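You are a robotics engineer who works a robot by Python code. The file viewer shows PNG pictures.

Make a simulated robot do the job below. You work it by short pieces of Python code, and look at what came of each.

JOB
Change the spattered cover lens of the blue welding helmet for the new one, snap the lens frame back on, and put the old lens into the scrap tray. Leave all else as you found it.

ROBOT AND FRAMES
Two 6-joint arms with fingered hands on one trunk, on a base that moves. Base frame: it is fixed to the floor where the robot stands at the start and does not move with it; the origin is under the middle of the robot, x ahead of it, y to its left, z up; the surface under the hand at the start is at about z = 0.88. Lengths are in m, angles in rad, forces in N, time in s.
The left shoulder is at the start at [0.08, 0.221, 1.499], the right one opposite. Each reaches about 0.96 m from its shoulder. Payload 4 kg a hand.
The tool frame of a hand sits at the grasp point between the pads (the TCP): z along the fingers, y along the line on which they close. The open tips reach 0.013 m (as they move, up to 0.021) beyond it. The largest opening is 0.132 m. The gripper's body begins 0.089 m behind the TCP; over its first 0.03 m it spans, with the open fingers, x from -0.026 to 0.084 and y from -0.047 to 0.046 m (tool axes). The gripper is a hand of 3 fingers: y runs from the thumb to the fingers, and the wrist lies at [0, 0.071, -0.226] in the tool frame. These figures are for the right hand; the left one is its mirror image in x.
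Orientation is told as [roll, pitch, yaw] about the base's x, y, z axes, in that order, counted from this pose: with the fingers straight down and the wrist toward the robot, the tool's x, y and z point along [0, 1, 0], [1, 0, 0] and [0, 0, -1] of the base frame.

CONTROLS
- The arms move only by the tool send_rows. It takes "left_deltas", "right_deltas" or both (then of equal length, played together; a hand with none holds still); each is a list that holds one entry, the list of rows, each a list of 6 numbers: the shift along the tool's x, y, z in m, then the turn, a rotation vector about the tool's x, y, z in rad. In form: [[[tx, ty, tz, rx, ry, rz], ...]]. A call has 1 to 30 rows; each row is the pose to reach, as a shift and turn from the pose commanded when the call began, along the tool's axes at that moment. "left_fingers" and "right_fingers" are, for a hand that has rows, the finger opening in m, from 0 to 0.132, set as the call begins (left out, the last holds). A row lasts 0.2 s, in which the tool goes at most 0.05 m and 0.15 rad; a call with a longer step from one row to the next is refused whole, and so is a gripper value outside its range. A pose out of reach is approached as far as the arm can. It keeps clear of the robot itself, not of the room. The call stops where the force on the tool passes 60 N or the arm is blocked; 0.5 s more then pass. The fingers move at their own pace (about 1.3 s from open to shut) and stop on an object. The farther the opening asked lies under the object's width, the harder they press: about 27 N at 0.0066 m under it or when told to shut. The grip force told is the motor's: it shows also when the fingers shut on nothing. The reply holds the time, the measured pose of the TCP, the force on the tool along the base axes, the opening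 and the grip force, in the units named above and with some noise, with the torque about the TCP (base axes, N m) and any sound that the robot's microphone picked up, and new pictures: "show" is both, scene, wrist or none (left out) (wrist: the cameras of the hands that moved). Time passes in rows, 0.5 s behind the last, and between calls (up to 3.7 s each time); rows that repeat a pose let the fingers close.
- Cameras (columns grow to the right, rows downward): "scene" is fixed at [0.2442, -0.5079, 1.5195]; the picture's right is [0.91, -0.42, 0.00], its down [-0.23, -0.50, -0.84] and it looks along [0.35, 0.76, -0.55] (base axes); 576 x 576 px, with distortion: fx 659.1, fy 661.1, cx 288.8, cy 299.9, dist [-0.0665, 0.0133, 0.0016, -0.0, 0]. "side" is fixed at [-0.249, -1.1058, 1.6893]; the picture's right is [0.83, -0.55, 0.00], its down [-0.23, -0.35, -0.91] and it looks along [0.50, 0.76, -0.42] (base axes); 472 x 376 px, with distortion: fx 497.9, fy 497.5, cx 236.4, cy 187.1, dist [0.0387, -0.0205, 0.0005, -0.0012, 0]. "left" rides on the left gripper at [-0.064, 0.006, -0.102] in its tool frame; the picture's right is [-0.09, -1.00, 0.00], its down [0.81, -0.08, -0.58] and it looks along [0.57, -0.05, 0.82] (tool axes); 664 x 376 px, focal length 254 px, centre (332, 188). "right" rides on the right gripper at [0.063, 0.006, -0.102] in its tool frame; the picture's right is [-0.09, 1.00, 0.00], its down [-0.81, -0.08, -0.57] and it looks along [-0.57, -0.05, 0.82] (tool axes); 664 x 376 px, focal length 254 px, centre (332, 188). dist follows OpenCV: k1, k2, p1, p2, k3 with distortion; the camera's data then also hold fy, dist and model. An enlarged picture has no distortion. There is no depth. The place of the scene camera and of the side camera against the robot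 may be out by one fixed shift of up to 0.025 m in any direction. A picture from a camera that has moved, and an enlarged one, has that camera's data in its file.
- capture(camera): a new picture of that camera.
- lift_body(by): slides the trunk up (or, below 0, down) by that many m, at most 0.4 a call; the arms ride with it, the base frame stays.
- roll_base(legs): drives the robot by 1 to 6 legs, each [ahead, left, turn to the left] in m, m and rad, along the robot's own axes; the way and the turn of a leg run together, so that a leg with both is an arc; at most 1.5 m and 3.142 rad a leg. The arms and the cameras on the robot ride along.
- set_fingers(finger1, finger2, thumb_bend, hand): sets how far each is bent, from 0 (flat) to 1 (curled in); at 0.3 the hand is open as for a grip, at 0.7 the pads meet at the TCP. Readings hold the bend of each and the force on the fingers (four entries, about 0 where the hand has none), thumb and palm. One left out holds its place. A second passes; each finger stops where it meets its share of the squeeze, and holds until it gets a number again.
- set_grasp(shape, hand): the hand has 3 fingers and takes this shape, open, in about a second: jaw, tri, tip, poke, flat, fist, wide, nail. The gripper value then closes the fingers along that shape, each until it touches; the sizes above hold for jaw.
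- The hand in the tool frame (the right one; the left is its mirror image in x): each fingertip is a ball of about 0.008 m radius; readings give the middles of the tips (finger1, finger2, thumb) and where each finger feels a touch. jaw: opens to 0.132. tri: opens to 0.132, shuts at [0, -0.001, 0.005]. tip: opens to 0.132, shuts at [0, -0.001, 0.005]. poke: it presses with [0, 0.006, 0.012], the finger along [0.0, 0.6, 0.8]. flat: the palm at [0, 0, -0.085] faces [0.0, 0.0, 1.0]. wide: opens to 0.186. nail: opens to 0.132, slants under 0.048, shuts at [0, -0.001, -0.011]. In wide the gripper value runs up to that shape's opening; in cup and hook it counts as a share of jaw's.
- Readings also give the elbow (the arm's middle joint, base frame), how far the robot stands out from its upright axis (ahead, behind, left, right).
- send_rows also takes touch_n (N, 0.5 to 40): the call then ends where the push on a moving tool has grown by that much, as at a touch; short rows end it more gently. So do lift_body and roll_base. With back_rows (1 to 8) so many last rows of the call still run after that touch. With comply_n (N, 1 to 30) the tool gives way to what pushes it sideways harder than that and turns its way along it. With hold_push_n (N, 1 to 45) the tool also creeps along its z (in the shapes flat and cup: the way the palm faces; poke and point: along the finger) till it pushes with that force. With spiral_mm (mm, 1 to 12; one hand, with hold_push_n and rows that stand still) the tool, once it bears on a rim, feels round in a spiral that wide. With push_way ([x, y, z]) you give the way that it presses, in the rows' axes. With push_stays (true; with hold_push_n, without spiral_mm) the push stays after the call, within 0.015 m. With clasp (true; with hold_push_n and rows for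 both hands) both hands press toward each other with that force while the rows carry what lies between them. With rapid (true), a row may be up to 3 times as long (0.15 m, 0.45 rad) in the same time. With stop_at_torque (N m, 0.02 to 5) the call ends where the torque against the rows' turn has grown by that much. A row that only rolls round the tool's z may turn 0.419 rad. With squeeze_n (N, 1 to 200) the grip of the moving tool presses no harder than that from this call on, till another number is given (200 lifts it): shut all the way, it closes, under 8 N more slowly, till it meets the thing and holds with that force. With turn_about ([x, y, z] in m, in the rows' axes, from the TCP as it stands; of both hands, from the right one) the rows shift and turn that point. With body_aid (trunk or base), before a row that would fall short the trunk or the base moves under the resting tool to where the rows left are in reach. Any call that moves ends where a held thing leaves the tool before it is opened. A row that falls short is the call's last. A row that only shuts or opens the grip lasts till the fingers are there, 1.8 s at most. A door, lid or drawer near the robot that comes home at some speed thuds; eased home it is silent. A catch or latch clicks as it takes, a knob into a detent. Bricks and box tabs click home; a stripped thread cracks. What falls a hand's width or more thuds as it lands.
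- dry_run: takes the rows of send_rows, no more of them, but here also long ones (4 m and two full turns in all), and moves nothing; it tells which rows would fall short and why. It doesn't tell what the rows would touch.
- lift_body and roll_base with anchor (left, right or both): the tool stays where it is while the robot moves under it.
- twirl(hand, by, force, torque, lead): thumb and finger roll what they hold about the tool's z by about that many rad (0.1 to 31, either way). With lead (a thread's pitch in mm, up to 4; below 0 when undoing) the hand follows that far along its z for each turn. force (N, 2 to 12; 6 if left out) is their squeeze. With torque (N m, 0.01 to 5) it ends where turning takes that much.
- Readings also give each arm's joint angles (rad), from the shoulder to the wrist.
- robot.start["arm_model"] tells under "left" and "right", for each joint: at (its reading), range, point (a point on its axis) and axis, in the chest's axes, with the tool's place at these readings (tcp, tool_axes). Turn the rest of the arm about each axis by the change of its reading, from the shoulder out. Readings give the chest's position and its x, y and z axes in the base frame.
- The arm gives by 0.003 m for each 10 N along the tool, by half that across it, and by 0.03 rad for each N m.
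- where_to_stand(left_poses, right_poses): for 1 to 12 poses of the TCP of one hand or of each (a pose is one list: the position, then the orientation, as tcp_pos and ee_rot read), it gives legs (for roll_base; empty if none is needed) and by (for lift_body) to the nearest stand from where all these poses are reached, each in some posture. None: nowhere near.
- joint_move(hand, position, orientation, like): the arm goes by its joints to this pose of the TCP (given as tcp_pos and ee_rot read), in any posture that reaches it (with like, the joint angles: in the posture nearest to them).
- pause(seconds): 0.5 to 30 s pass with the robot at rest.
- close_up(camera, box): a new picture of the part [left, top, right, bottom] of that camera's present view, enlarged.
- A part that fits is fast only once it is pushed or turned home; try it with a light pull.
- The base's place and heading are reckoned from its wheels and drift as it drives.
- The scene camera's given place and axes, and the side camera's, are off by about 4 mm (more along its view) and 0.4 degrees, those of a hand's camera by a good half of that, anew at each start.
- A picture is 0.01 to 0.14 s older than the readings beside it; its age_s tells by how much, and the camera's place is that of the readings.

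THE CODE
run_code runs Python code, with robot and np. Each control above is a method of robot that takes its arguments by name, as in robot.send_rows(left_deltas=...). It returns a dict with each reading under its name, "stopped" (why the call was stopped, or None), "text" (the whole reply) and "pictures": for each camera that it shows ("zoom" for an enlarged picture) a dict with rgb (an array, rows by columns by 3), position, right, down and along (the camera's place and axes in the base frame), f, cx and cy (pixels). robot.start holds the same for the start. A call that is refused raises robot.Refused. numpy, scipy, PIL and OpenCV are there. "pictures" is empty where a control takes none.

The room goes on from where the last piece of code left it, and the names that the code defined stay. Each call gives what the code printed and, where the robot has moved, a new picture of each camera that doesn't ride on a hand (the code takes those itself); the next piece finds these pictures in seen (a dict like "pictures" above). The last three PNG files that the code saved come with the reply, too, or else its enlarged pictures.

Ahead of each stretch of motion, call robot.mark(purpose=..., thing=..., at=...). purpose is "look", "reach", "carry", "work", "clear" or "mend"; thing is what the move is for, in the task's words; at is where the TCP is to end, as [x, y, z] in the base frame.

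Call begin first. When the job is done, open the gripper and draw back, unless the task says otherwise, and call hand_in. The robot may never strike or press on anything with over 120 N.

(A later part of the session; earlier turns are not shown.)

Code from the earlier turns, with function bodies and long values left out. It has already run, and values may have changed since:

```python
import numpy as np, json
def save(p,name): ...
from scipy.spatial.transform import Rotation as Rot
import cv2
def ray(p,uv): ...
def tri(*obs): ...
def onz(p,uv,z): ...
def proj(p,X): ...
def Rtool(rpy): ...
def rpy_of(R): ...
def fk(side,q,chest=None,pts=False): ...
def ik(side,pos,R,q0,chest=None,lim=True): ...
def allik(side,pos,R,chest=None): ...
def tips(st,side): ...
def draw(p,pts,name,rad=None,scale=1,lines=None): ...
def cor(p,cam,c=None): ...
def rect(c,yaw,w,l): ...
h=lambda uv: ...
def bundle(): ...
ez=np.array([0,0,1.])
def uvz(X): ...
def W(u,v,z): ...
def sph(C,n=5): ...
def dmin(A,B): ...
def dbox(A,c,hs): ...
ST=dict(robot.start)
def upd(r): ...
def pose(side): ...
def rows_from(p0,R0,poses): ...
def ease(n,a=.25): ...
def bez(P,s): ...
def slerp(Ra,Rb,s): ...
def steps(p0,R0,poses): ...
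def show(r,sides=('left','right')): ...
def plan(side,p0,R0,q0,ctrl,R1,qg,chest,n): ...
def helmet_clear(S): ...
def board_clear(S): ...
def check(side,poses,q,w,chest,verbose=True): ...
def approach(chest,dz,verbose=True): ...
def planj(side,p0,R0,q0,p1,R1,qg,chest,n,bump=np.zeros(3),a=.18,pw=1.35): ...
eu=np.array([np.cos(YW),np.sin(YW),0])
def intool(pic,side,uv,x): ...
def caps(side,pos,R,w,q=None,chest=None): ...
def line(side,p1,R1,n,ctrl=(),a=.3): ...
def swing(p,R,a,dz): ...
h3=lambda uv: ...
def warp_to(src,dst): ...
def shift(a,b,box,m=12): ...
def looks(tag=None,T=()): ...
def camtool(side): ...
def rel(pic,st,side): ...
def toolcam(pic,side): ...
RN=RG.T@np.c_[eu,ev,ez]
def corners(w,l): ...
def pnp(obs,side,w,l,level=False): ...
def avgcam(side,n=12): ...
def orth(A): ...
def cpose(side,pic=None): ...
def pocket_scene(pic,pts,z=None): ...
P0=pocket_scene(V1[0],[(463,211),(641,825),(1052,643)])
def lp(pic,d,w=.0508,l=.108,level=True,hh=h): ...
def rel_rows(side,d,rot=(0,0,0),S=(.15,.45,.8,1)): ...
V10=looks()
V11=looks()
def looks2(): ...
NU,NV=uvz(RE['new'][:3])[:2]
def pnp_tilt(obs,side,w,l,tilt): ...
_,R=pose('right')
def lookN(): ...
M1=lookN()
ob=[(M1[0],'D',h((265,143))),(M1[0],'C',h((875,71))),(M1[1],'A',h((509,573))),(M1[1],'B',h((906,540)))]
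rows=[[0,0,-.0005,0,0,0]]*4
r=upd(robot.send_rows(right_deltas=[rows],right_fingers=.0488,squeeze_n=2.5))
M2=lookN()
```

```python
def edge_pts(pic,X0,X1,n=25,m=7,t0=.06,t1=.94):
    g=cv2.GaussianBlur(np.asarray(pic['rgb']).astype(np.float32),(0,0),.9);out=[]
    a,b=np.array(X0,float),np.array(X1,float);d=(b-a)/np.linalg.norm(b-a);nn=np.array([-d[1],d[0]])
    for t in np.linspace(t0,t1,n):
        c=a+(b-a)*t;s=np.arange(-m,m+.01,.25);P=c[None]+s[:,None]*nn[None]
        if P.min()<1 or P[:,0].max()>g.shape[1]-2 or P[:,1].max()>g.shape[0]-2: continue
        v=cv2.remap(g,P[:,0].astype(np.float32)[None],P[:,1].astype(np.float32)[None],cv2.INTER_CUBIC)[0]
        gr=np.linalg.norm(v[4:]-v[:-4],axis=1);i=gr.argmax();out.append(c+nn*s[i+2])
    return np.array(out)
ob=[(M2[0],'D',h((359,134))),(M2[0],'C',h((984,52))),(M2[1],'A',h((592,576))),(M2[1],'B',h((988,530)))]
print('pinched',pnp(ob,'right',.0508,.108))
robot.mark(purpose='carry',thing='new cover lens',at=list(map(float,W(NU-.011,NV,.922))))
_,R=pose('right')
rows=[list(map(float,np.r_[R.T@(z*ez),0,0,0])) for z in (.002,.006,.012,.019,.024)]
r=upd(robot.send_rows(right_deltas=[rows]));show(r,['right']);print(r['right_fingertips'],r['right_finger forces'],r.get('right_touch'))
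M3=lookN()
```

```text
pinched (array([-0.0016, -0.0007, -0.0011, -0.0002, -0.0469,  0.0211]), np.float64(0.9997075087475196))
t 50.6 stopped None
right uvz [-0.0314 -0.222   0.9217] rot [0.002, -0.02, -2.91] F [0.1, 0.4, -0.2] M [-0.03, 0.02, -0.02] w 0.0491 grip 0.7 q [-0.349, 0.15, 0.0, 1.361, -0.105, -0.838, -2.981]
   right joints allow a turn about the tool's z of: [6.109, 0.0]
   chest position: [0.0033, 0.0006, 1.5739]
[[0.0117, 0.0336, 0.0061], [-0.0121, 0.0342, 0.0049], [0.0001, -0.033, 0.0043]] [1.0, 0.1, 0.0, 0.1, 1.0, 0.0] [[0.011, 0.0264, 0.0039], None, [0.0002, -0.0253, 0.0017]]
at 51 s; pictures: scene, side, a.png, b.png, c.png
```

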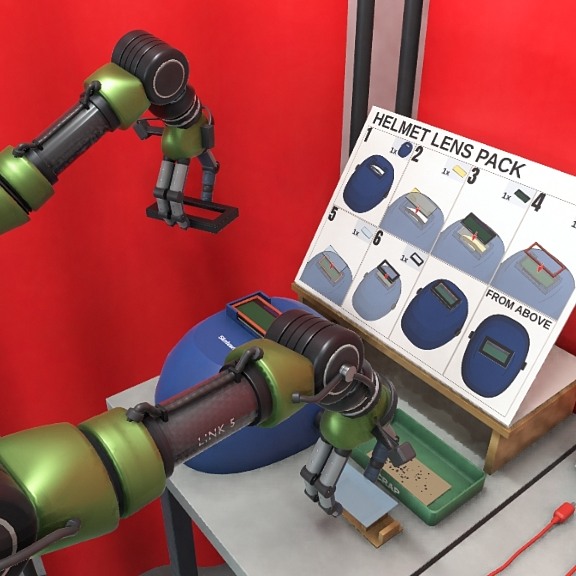

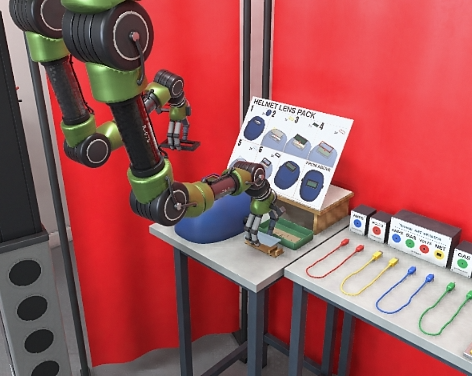

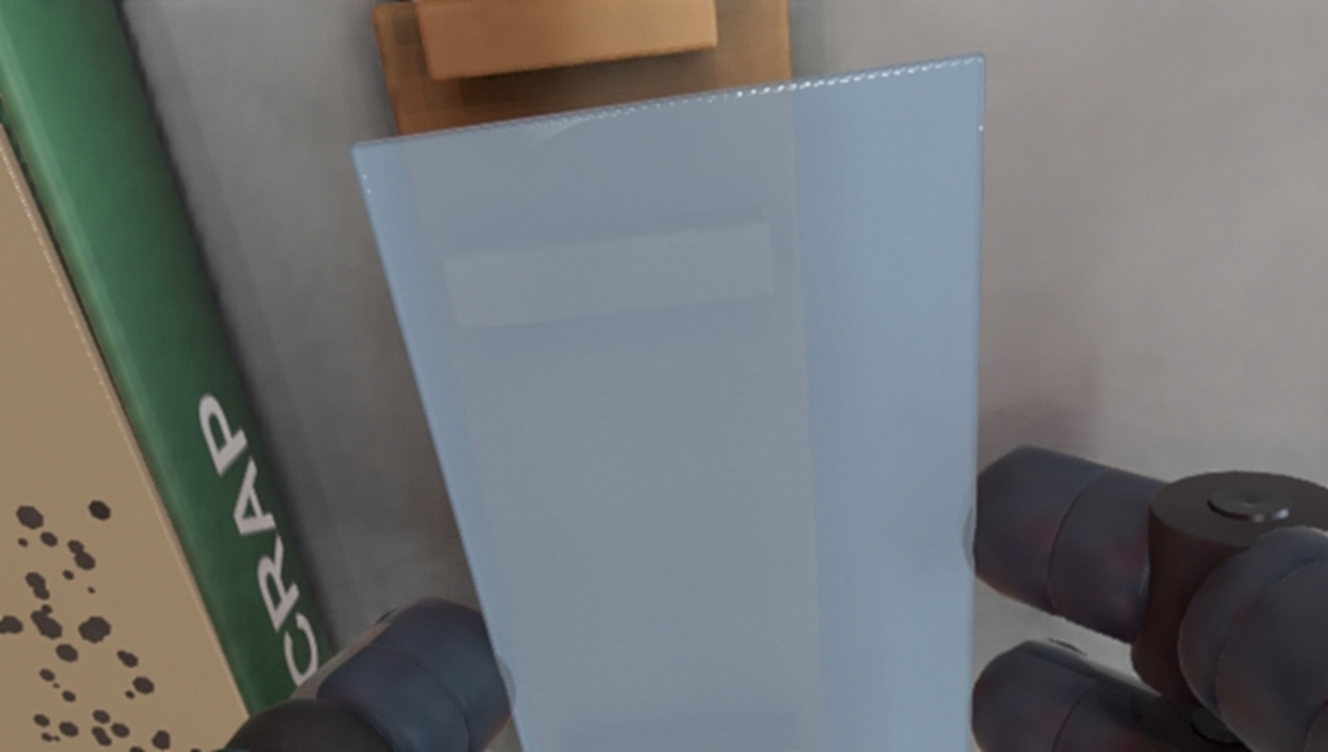

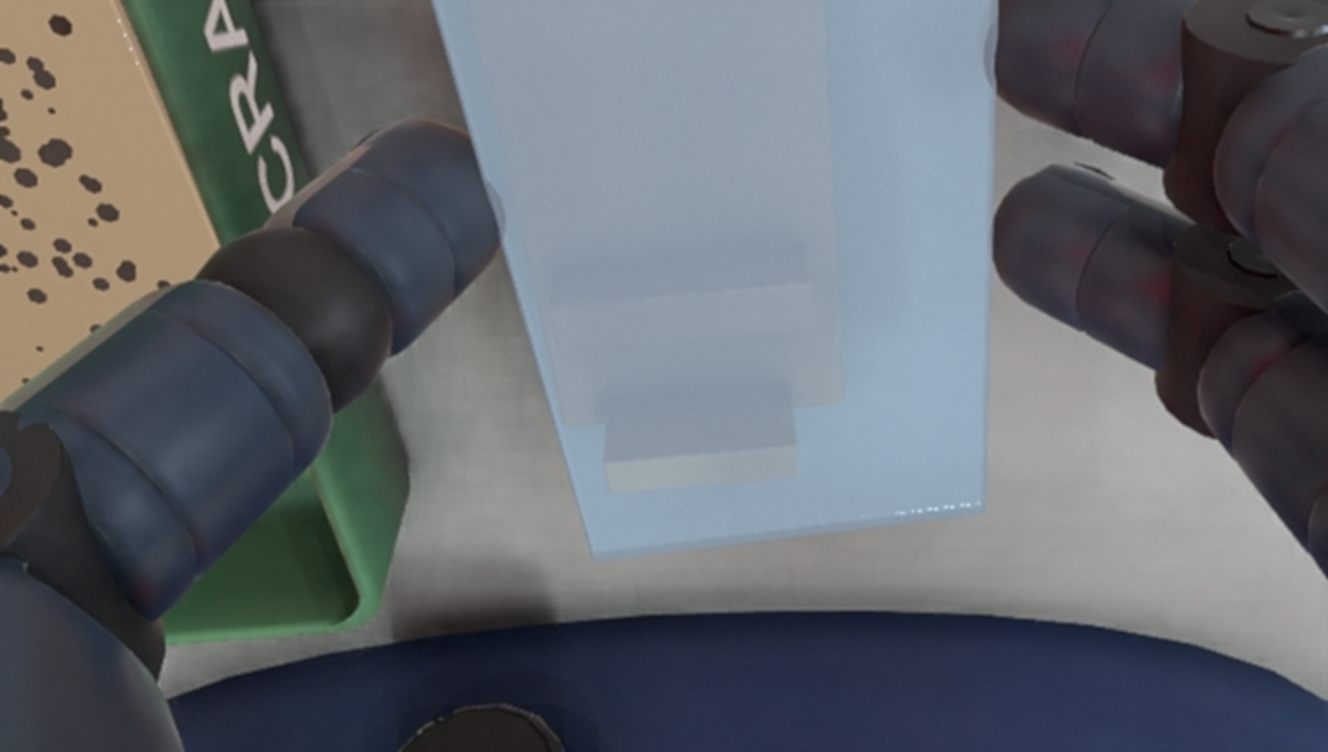

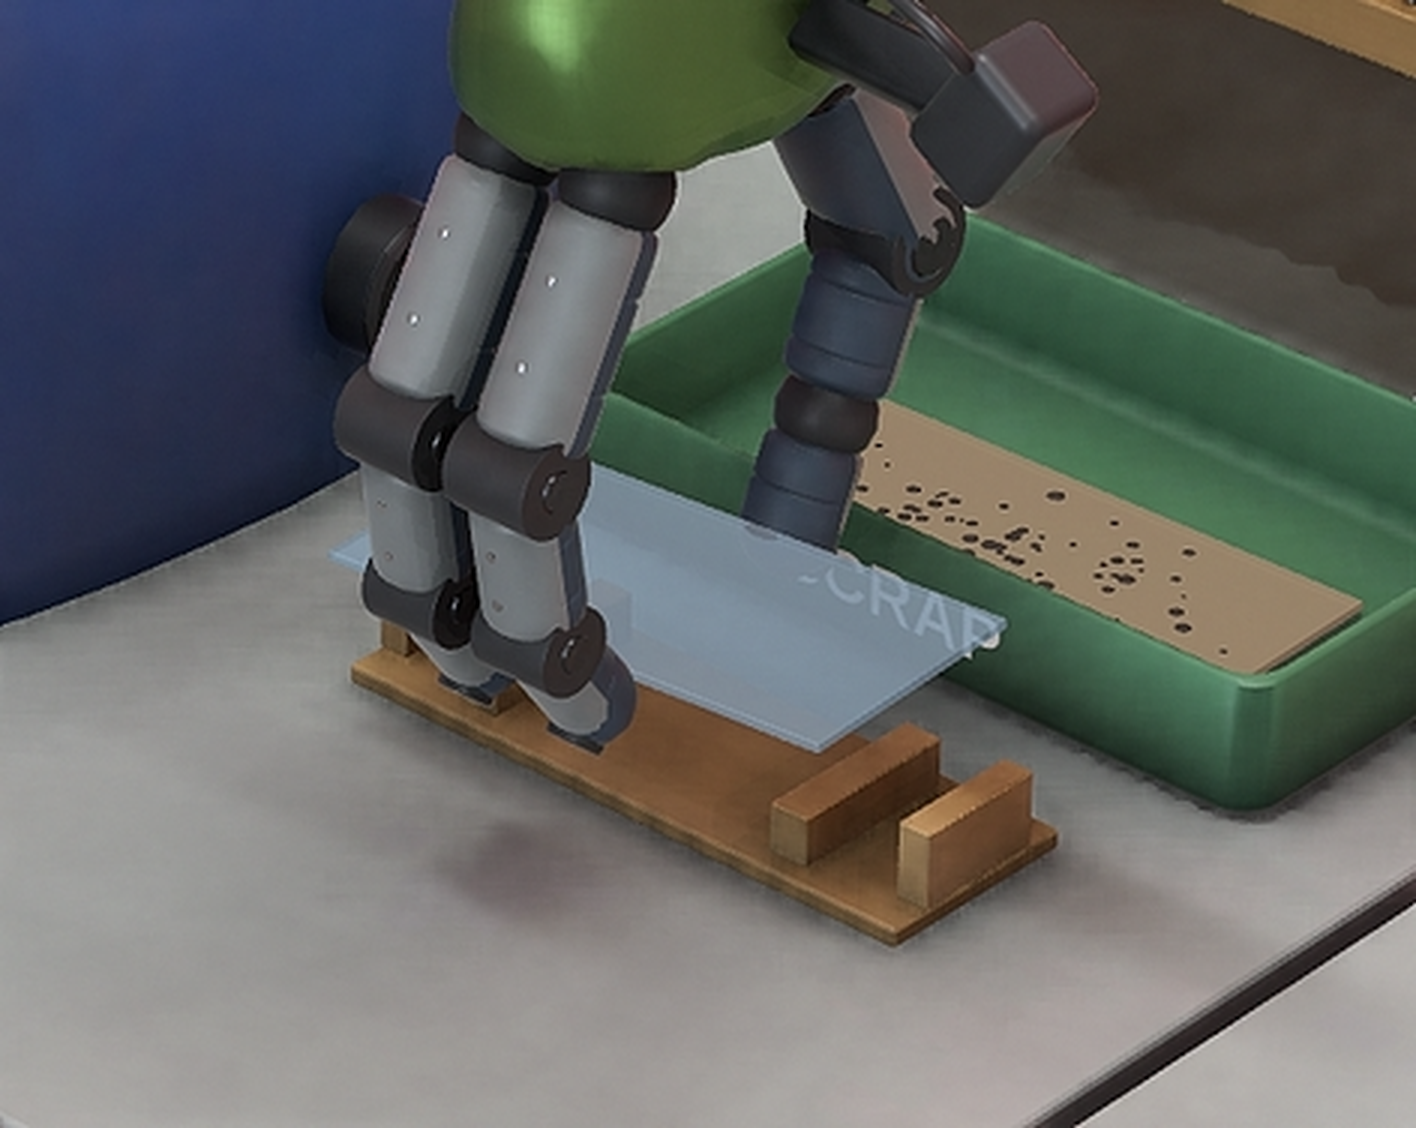

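```python
def lens_in_hand(M,D,C,A,B):
    ob=[(M[0],'D',h(D)),(M[0],'C',h(C)),(M[1],'A',h(A)),(M[1],'B',h(B))]
    x,e=pnp(ob,'right',.0508,.108);R=Rot.from_rotvec(x[3:]).as_matrix()
    print(x,round(e,2),'top z at f1,f2,thumb',[round((x[:3]+R@np.array(q))[2],4) for q in [(-.0254,-.012,0),(-.0254,.012,0),(.0254,0,0)]],'u',[round((x[:3]+R@np.array(q))[0],4) for q in [(-.0254,-.012,0),(-.0254,.012,0),(.0254,0,0)]])
    return x
lens_in_hand(M1,(265,143),(875,71),(509,573),(906,540))
lens_in_hand(M2,(359,134),(984,52),(592,576),(988,530))
lens_in_hand(M3,(351,146),(986,53),(594,561),(985,512))
print(r['right_bend'])
a=robot.close_up(camera='right',box=[350,115,461,205])['pictures']['zoom'];draw(a,[],'a.png',scale=2)
a=robot.close_up(camera='scene',box=[300,445,410,555])['pictures']['zoom'];draw(a,[],'b.png',scale=2)
```

```text
[ 0.008  -0.0004 -0.0022  0.0094 -0.0223  0.0043] 0.63 top z at f1,f2,thumb [np.float64(-0.0029), np.float64(-0.0027), np.float64(-0.0016)] u [np.float64(-0.0173), np.float64(-0.0175), np.float64(0.0334)]
[-0.0016 -0.0007 -0.0011 -0.0002 -0.0469  0.0211] 1.0 top z at f1,f2,thumb [np.float64(-0.0023), np.float64(-0.0023), np.float64(0.0001)] u [np.float64(-0.0267), np.float64(-0.0272), np.float64(0.0238)]
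[-0.0015 -0.0006 -0.0015 -0.0464 -0.0555  0.0262] 0.15 top z at f1,f2,thumb [np.float64(-0.0023), np.float64(-0.0034), np.float64(-0.0001)] u [np.float64(-0.0266), np.float64(-0.0272), np.float64(0.0238)]
[0.55, 0.54, 0.55]
at 51 s; pictures: a.png, b.png
```

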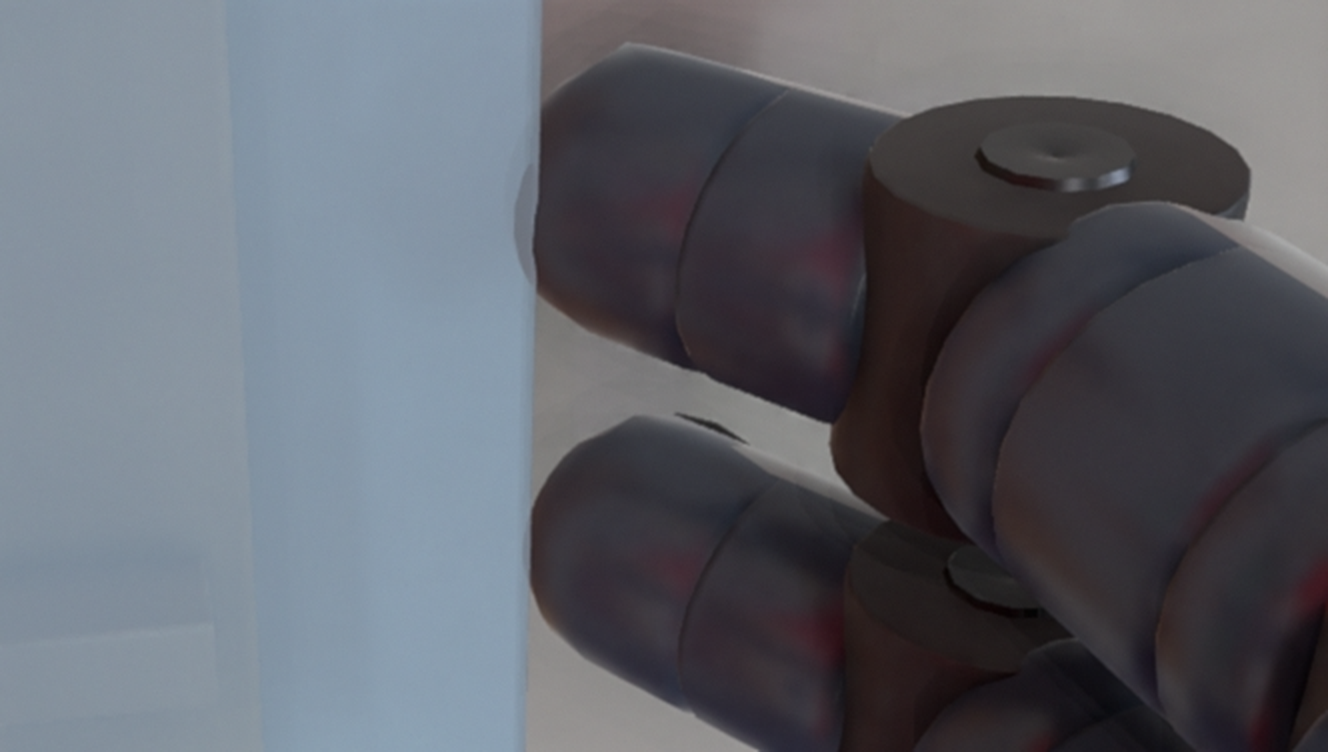

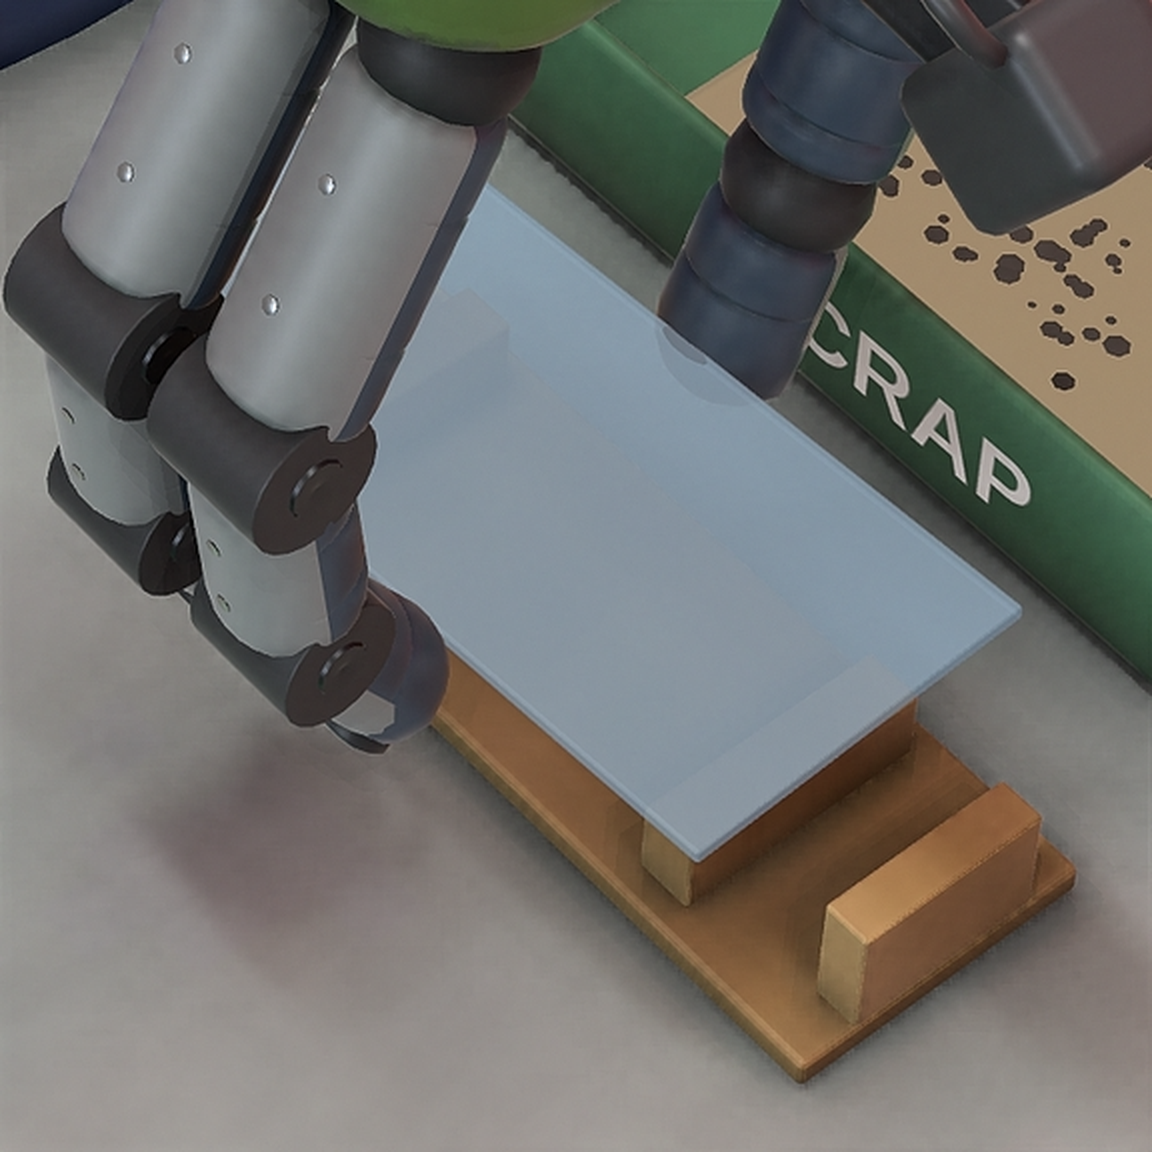

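```python
robot.mark(purpose='mend',thing='three-point hold on the new cover lens',at=list(map(float,pose('right')[0])))
r=upd(robot.set_fingers(finger2=.553,hand='right'));show(r,['right']);print(r['right_fingertips'],r['right_finger forces'],r.get('right_touch'),r['right_bend'])
M4=lookN()
```

```text
t 51.5 stopped None
right uvz [-0.0314 -0.222   0.9218] rot [0.002, -0.021, -2.91] F [-0.1, -0.4, 0.5] M [0.02, 0.0, 0.02] w 0.0515 grip 0.7 q [-0.349, 0.152, 0.0, 1.361, -0.105, -0.84, -2.981]
   chest position: [0.0033, 0.0006, 1.5739]
[[0.012, 0.0311, 0.0062], [-0.0121, 0.0342, 0.0049], [0.0001, -0.033, 0.0043]] [0.9, 0.2, 0.1, 0.0, 1.1, 0.0] [[0.0113, 0.0262, 0.0036], None, [0.0001, -0.0252, 0.0025]] [0.55, 0.54, 0.55]
at 52 s; pictures: scene, side, a.png, b.png, c.png
```

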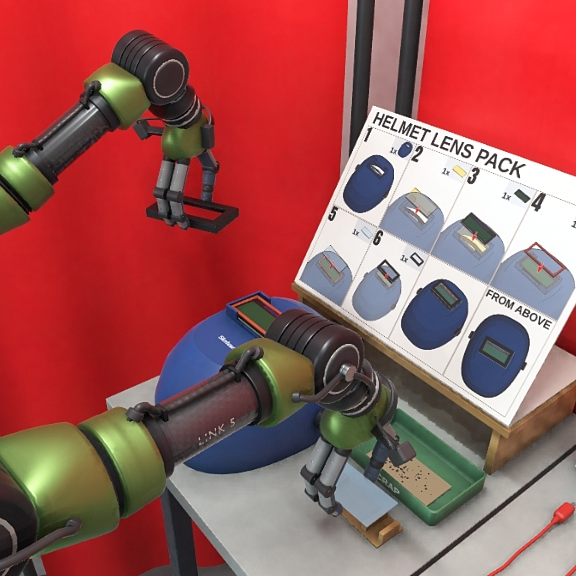

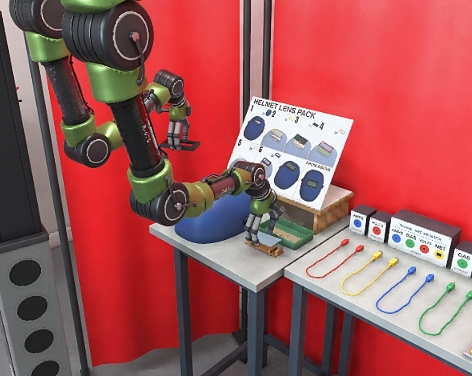

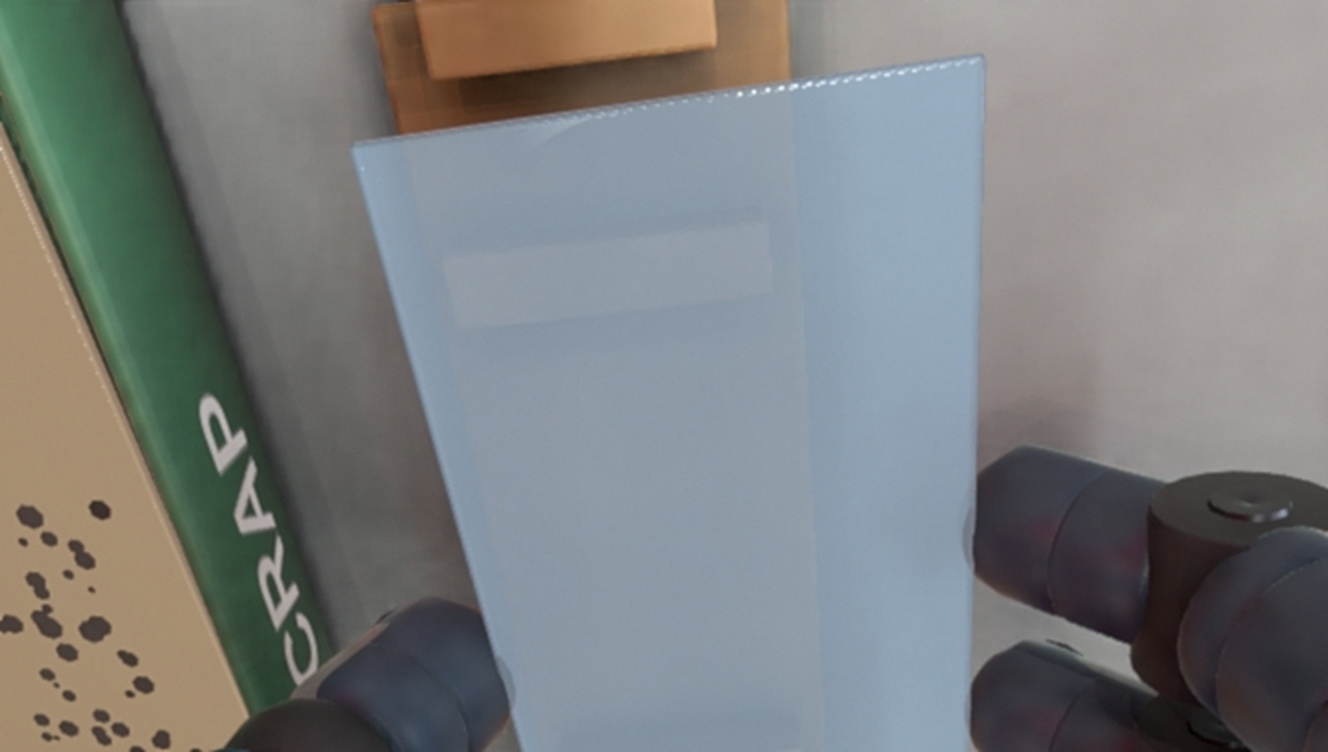

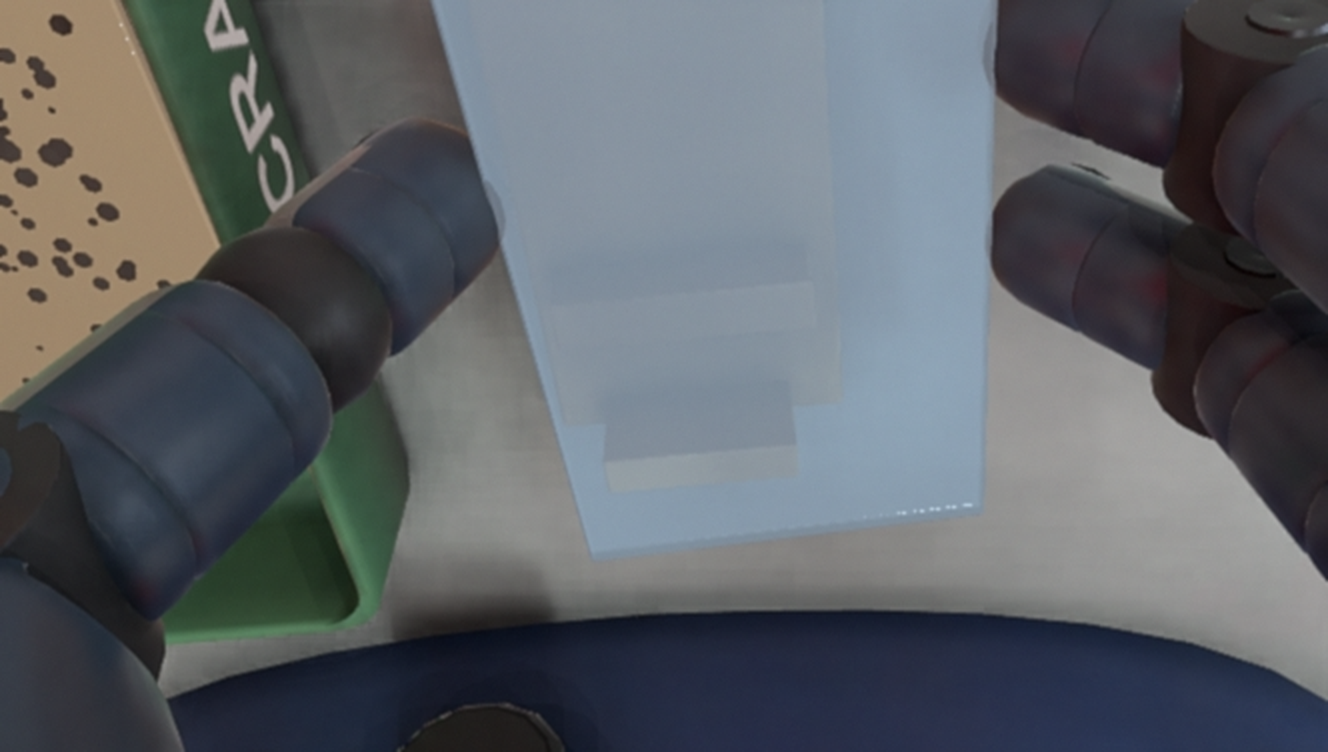

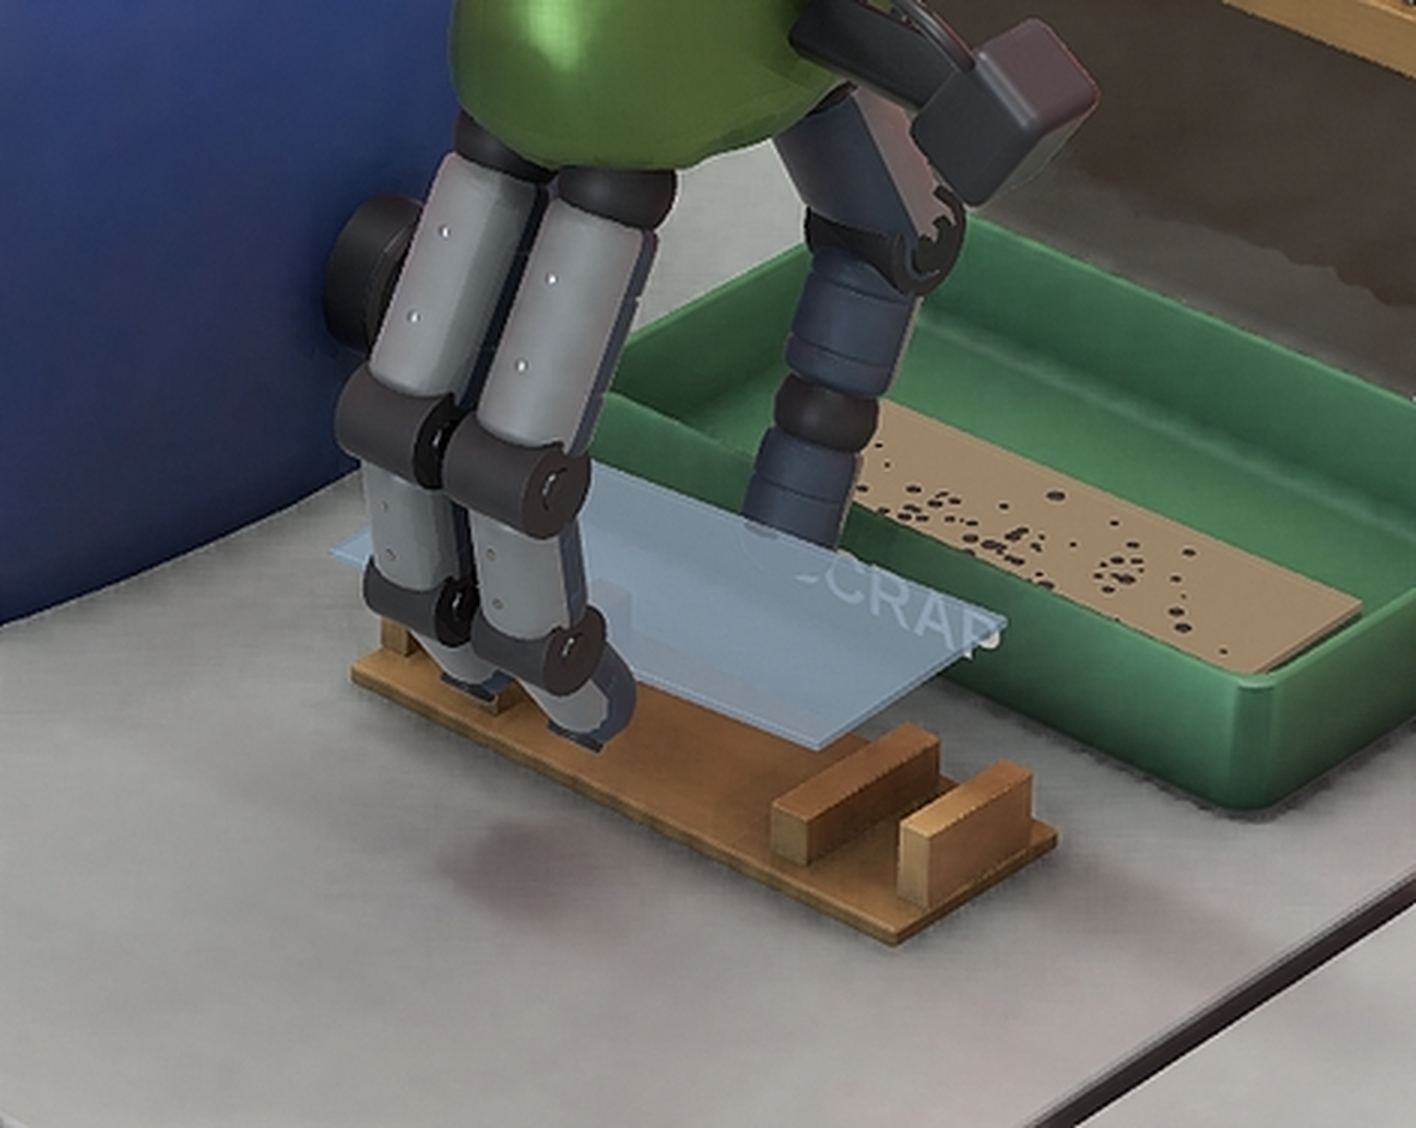

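```python
xl=lens_in_hand(M4,(351,145),(986,53),(593,561),(983,514))
P3=pocket_scene(V10[0],[(541,180),(727,785),(1135,606)]);print(P3-P0)
ob=[(V11[2],k,h(uv)) for k,uv in dict(D=(490,89),C=(768,55),A=(581,505)).items()]
xp,e=pnp(ob,'right',.0587,.116,True);pc,Rc=cpose('right',V11[2]);print(xp,e,uvz(pc+Rc@RN@xp[:3]),rpy_of(Rc))
PKU,PKV=-.0015+(P3-P0)[:,0].mean(),-.0007+(P3-P0)[:,1].mean();print(PKU,PKV)
BIAS=np.array([.004,-.006,0])
def hand_for(xl,yaw=.239):
    Rw=Rot.from_rotvec([0,0,yaw]).as_matrix()
    return Rw@Rot.from_rotvec(xl[3:]-BIAS).as_matrix().T@RN.T
RI=hand_for(xl);print(rpy_of(RI))
p,R=pose('right');qr=np.array(ST['right_joint angles']);CH=np.array(ST['chest position'])
PIh=W(PKU+.0012,PKV+.0005,1.05)
ctrl=[p,W(-.031,-.222,1.0),W(-.02,-.20,1.085),W(.01,-.06,1.075),PIh]
path=[(bez(ctrl,s),Rot.from_rotvec([0,0,-.03*np.sin(np.pi*min(1,s*1.3))]).as_matrix()@slerp(R,RI,s)) for s in ease(21,.3)]
print(steps(p,R,path));S=check('right',path,qr,.05,CH)
for pp,RR in path[1::2]:
    L=np.array([np.r_[pp+RR@np.array([x,y,.005]),0] for x in (-.054,0,.054) for y in(-.025,.025)]);print(uvz(pp),helmet_clear(L-np.r_[.012*eu,0]).min().round(3),dbox(L,W(PKU,PKV,1.02),np.array([.03,.058,.009])).round(3))
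print(robot.dry_run(right_deltas=[rows_from(p,R,path)])['text'])
pl,Rl=pose('left');SL=sph(caps('left',pl,Rl,.062,np.array(ST['left_joint angles']),CH));print('to left arm',dmin(S[-1],SL))
```

```text
[-0.0014 -0.0006 -0.0014 -0.0447 -0.0515  0.0245] 0.58 top z at f1,f2,thumb [np.float64(-0.0022), np.float64(-0.0033), np.float64(-0.0001)] u [np.float64(-0.0265), np.float64(-0.0271), np.float64(0.0239)]
[[ 0.0119  0.      0.    ]
 [ 0.0119  0.0002  0.    ]
 [ 0.0122 -0.0001  0.    ]]
[ 0.0035  0.0022 -0.0424  0.0001 -0.     -0.0006] 0.9257151529415353 [0.0114 0.0009 1.0273] [ 0.0022 -0.002  -2.9022]
0.010501909238015802 -0.0006644242750920462
[-0.0482 -0.0461 -2.926 ]
(np.float64(0.024024519277425584), 0.00780066861625017)
right 2 e0.0000 [-0.35  0.16  0.    1.39 -0.1  -0.88 -2.98] helm 0.056 frame 0.083 board 0.109 ymax 0.020
right 5 e0.0000 [-0.36  0.16  0.    1.51 -0.11 -1.01 -2.96] helm 0.074 frame 0.093 board 0.121 ymax 0.027
right 8 e0.0000 [-0.42  0.21  0.    1.6  -0.14 -1.16 -2.9 ] helm 0.067 frame 0.102 board 0.136 ymax 0.057
right 11 e0.0000 [-0.52  0.29  0.    1.57 -0.18 -1.23 -2.81] helm 0.043 frame 0.052 board 0.137 ymax 0.113
right 14 e0.0000 [-0.64  0.39  0.    1.44 -0.24 -1.21 -2.69] helm 0.040 frame 0.020 board 0.127 ymax 0.183
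right 17 e0.0000 [-0.71  0.46  0.    1.3  -0.28 -1.17 -2.6 ] helm 0.031 frame 0.012 board 0.118 ymax 0.228
right 20 e0.0000 [-0.73  0.48  0.    1.26 -0.29 -1.15 -2.57] helm 0.026 frame 0.007 board 0.115 ymax 0.241
[-0.0313 -0.2219  0.9286] 0.052 0.14
[-0.0308 -0.2208  0.9488] 0.052 0.128
[-0.0285 -0.2146  0.9814] 0.052 0.108
[-0.0234 -0.1973  1.017 ] 0.047 0.085
[-0.0161 -0.1683  1.0438] 0.041 0.057
[-0.0074 -0.129   1.0599] 0.047 0.031
[ 0.0014 -0.0831  1.0651] 0.05 0.032
[ 0.0081 -0.0393  1.0611] 0.044 0.026
[ 0.011  -0.0128  1.0546] 0.037 0.019
[ 0.0117 -0.0015  1.0505] 0.033 0.013
every row is in reach
right fingertips at the last pose, as now bent (base frame): [[0.517, 0.15, 1.046], [0.51, 0.173, 1.048], [0.578, 0.175, 1.045]]
to left arm 0.0461702243895675
at 52 s; pictures: scene, side
```

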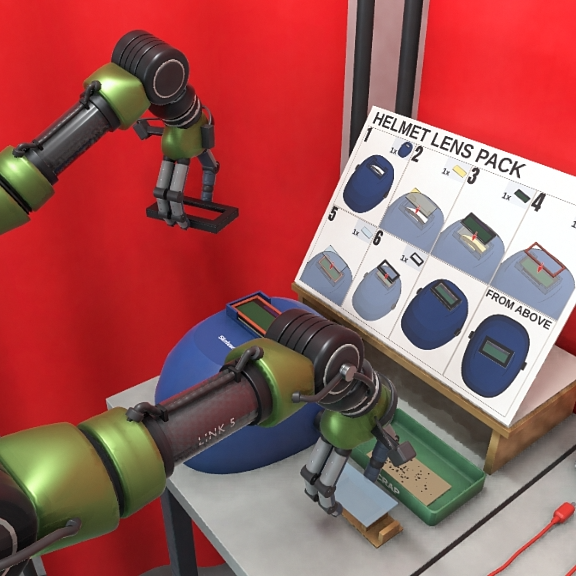

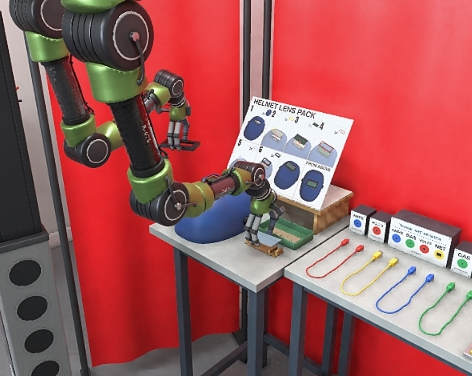

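```python
r=upd(robot.set_fingers(finger2=.559,hand='right'));show(r,['right']);print(r['right_fingertips'],r['right_finger forces'],r.get('right_touch'),r['right_bend'])
M5=lookN()
```

```text
t 52.5 stopped None
right uvz [-0.0314 -0.222   0.9218] rot [0.002, -0.021, -2.91] F [0.3, -0.5, 0.8] M [0.01, 0.02, 0.0] w 0.0515 grip 1.4 q [-0.349, 0.152, 0.0, 1.361, -0.105, -0.84, -2.981]
   chest position: [0.0033, 0.0006, 1.5739]
[[0.012, 0.0311, 0.0062], [-0.0121, 0.0342, 0.0049], [0.0001, -0.033, 0.0043]] [0.9, 0.3, 0.0, 0.1, 1.0, 0.0] [[0.0111, 0.0263, 0.0045], None, [0.0002, -0.025, 0.0019]] [0.55, 0.54, 0.55]
at 53 s; pictures: scene, side, a.png, b.png, c.png
```

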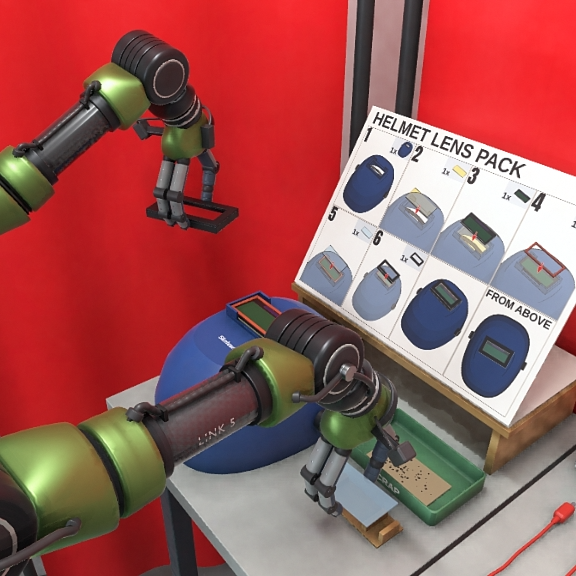

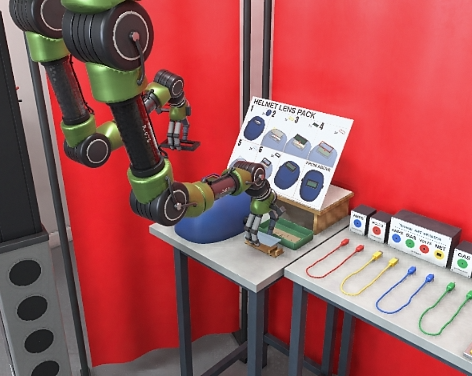

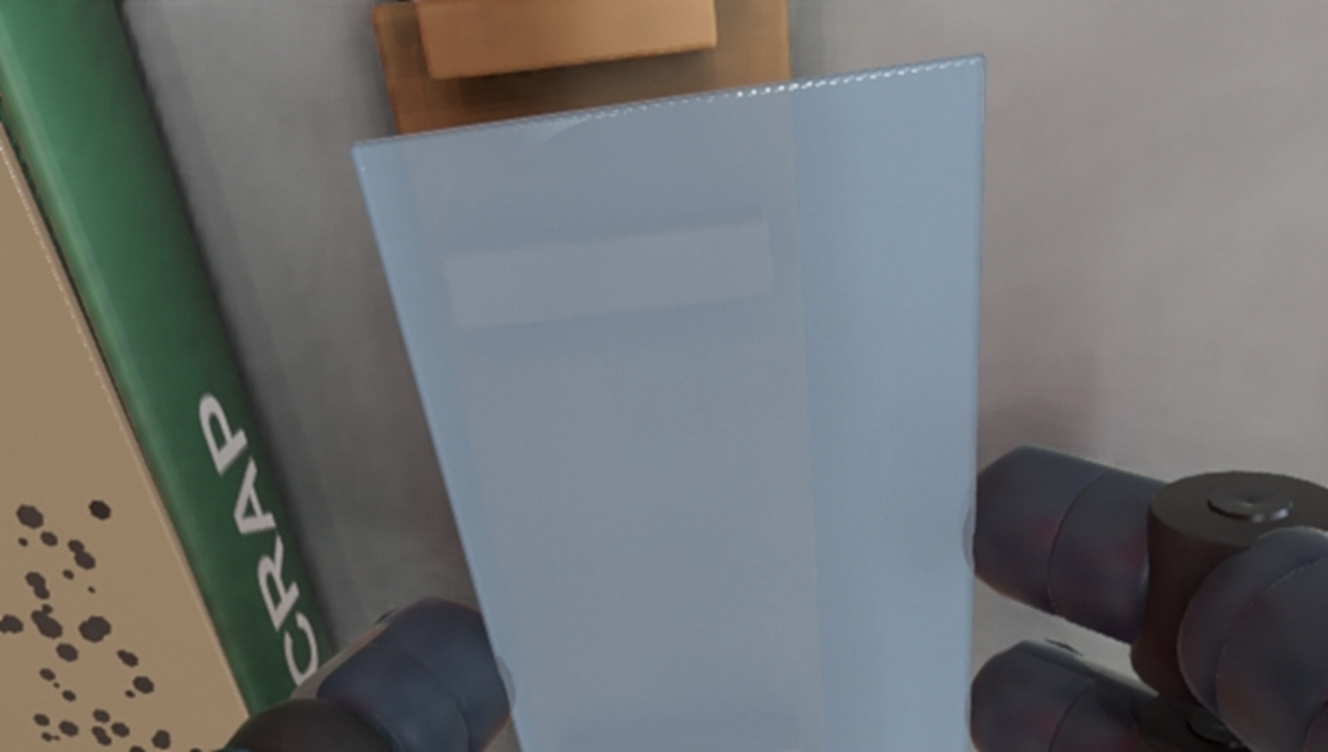

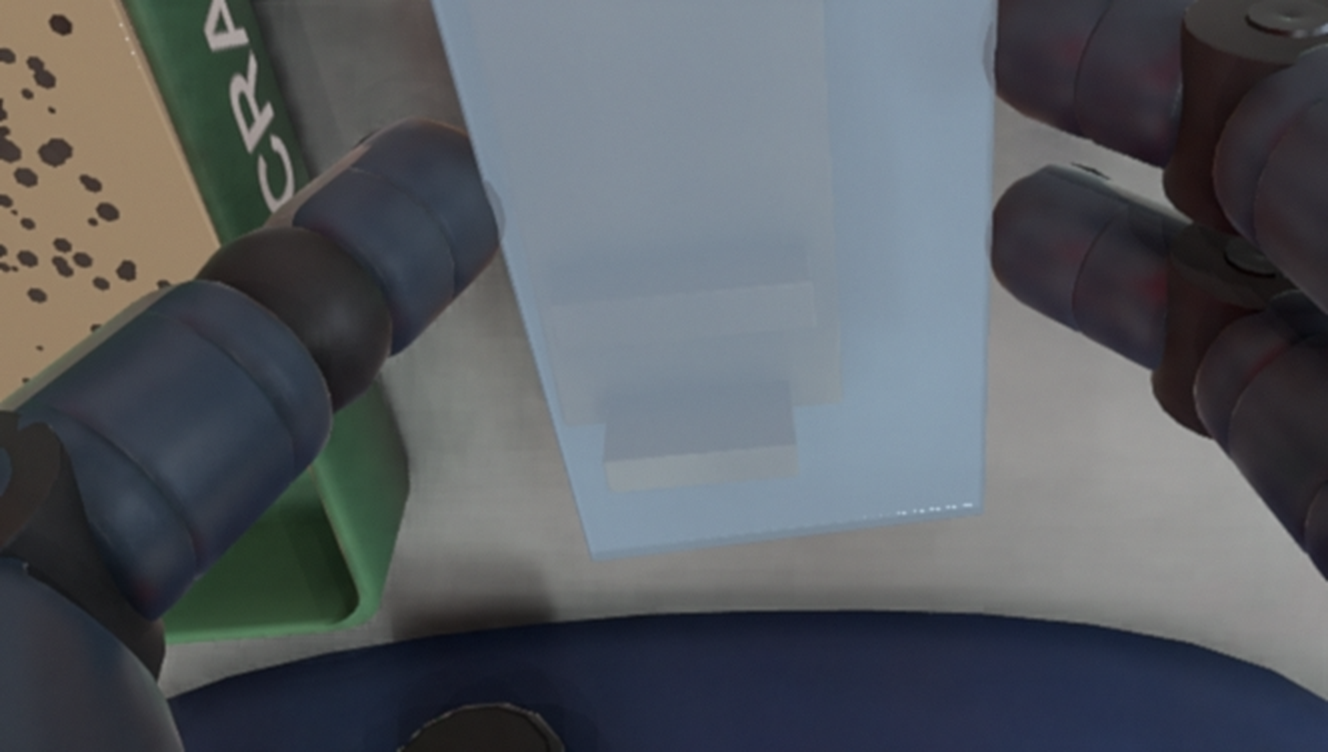

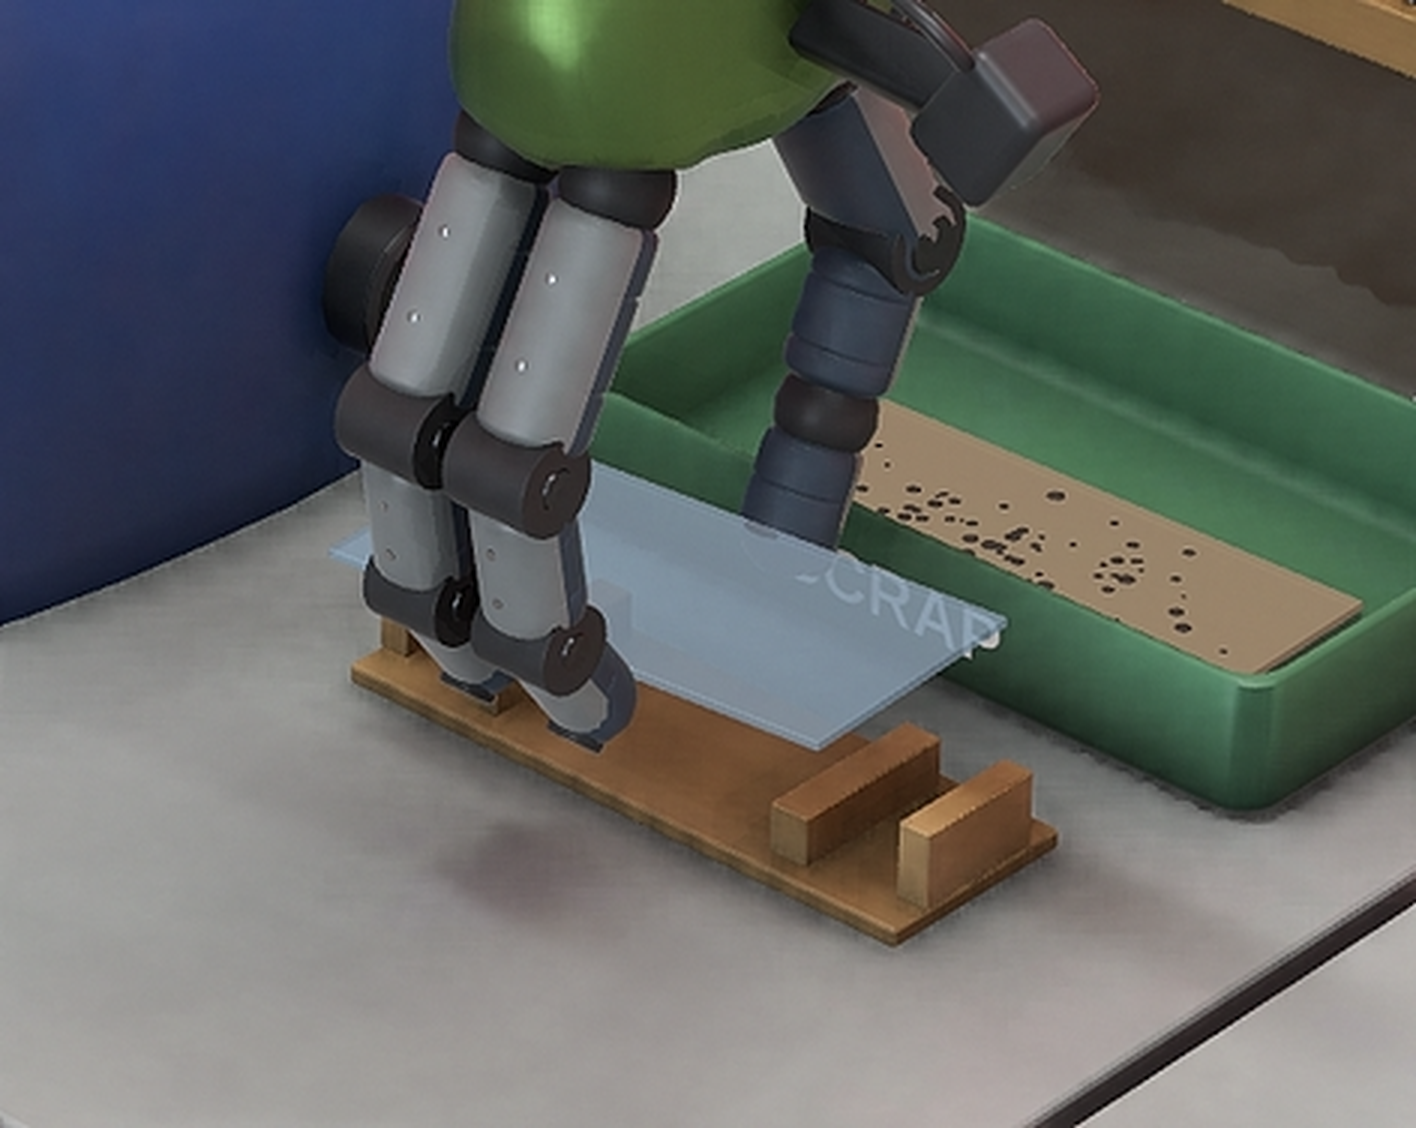

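```python
robot.mark(purpose='carry',thing='new cover lens to the helmet',at=list(map(float,PIh)))
r=upd(robot.send_rows(right_deltas=[rows_from(p,R,path)]));show(r,['right']);print(r['right_fingertips'],r['right_finger forces'],r.get('right_touch'),r['right_bend'])
def lookP():
    a=robot.close_up(camera='right',box=[215,15,445,145])['pictures']['zoom'];draw(a,[],'a.png',scale=2)
    b=robot.close_up(camera='right',box=[260,175,430,271])['pictures']['zoom'];draw(b,[],'b.png',scale=2)
    c=robot.close_up(camera='scene',box=[218,270,318,370])['pictures']['zoom'];draw(c,[],'c.png',scale=2)
    return a,b,c
K1=lookP()
```

```text
t 57.9 stopped None
right uvz [ 0.0129 -0.0005  1.05  ] rot [-0.051, -0.045, -2.927] F [-0.2, 0.4, 0.2] M [0.01, 0.01, -0.03] w 0.0515 grip 1.2 q [-0.73, 0.466, 0.0, 1.288, -0.295, -1.164, -2.571]
   right joints allow a turn about the tool's z of: [1.745, -0.349]
   chest position: [0.0045, 0.0019, 1.574]
[[0.012, 0.0311, 0.0062], [-0.0121, 0.0342, 0.0049], [0.0001, -0.033, 0.0043]] [0.9, 0.2, 0.1, 0.1, 1.1, 0.0] [[0.0117, 0.0262, 0.0035], None, [0.0004, -0.0252, 0.0011]] [0.55, 0.54, 0.55]
at 58 s; pictures: scene, side, a.png, b.png, c.png
```

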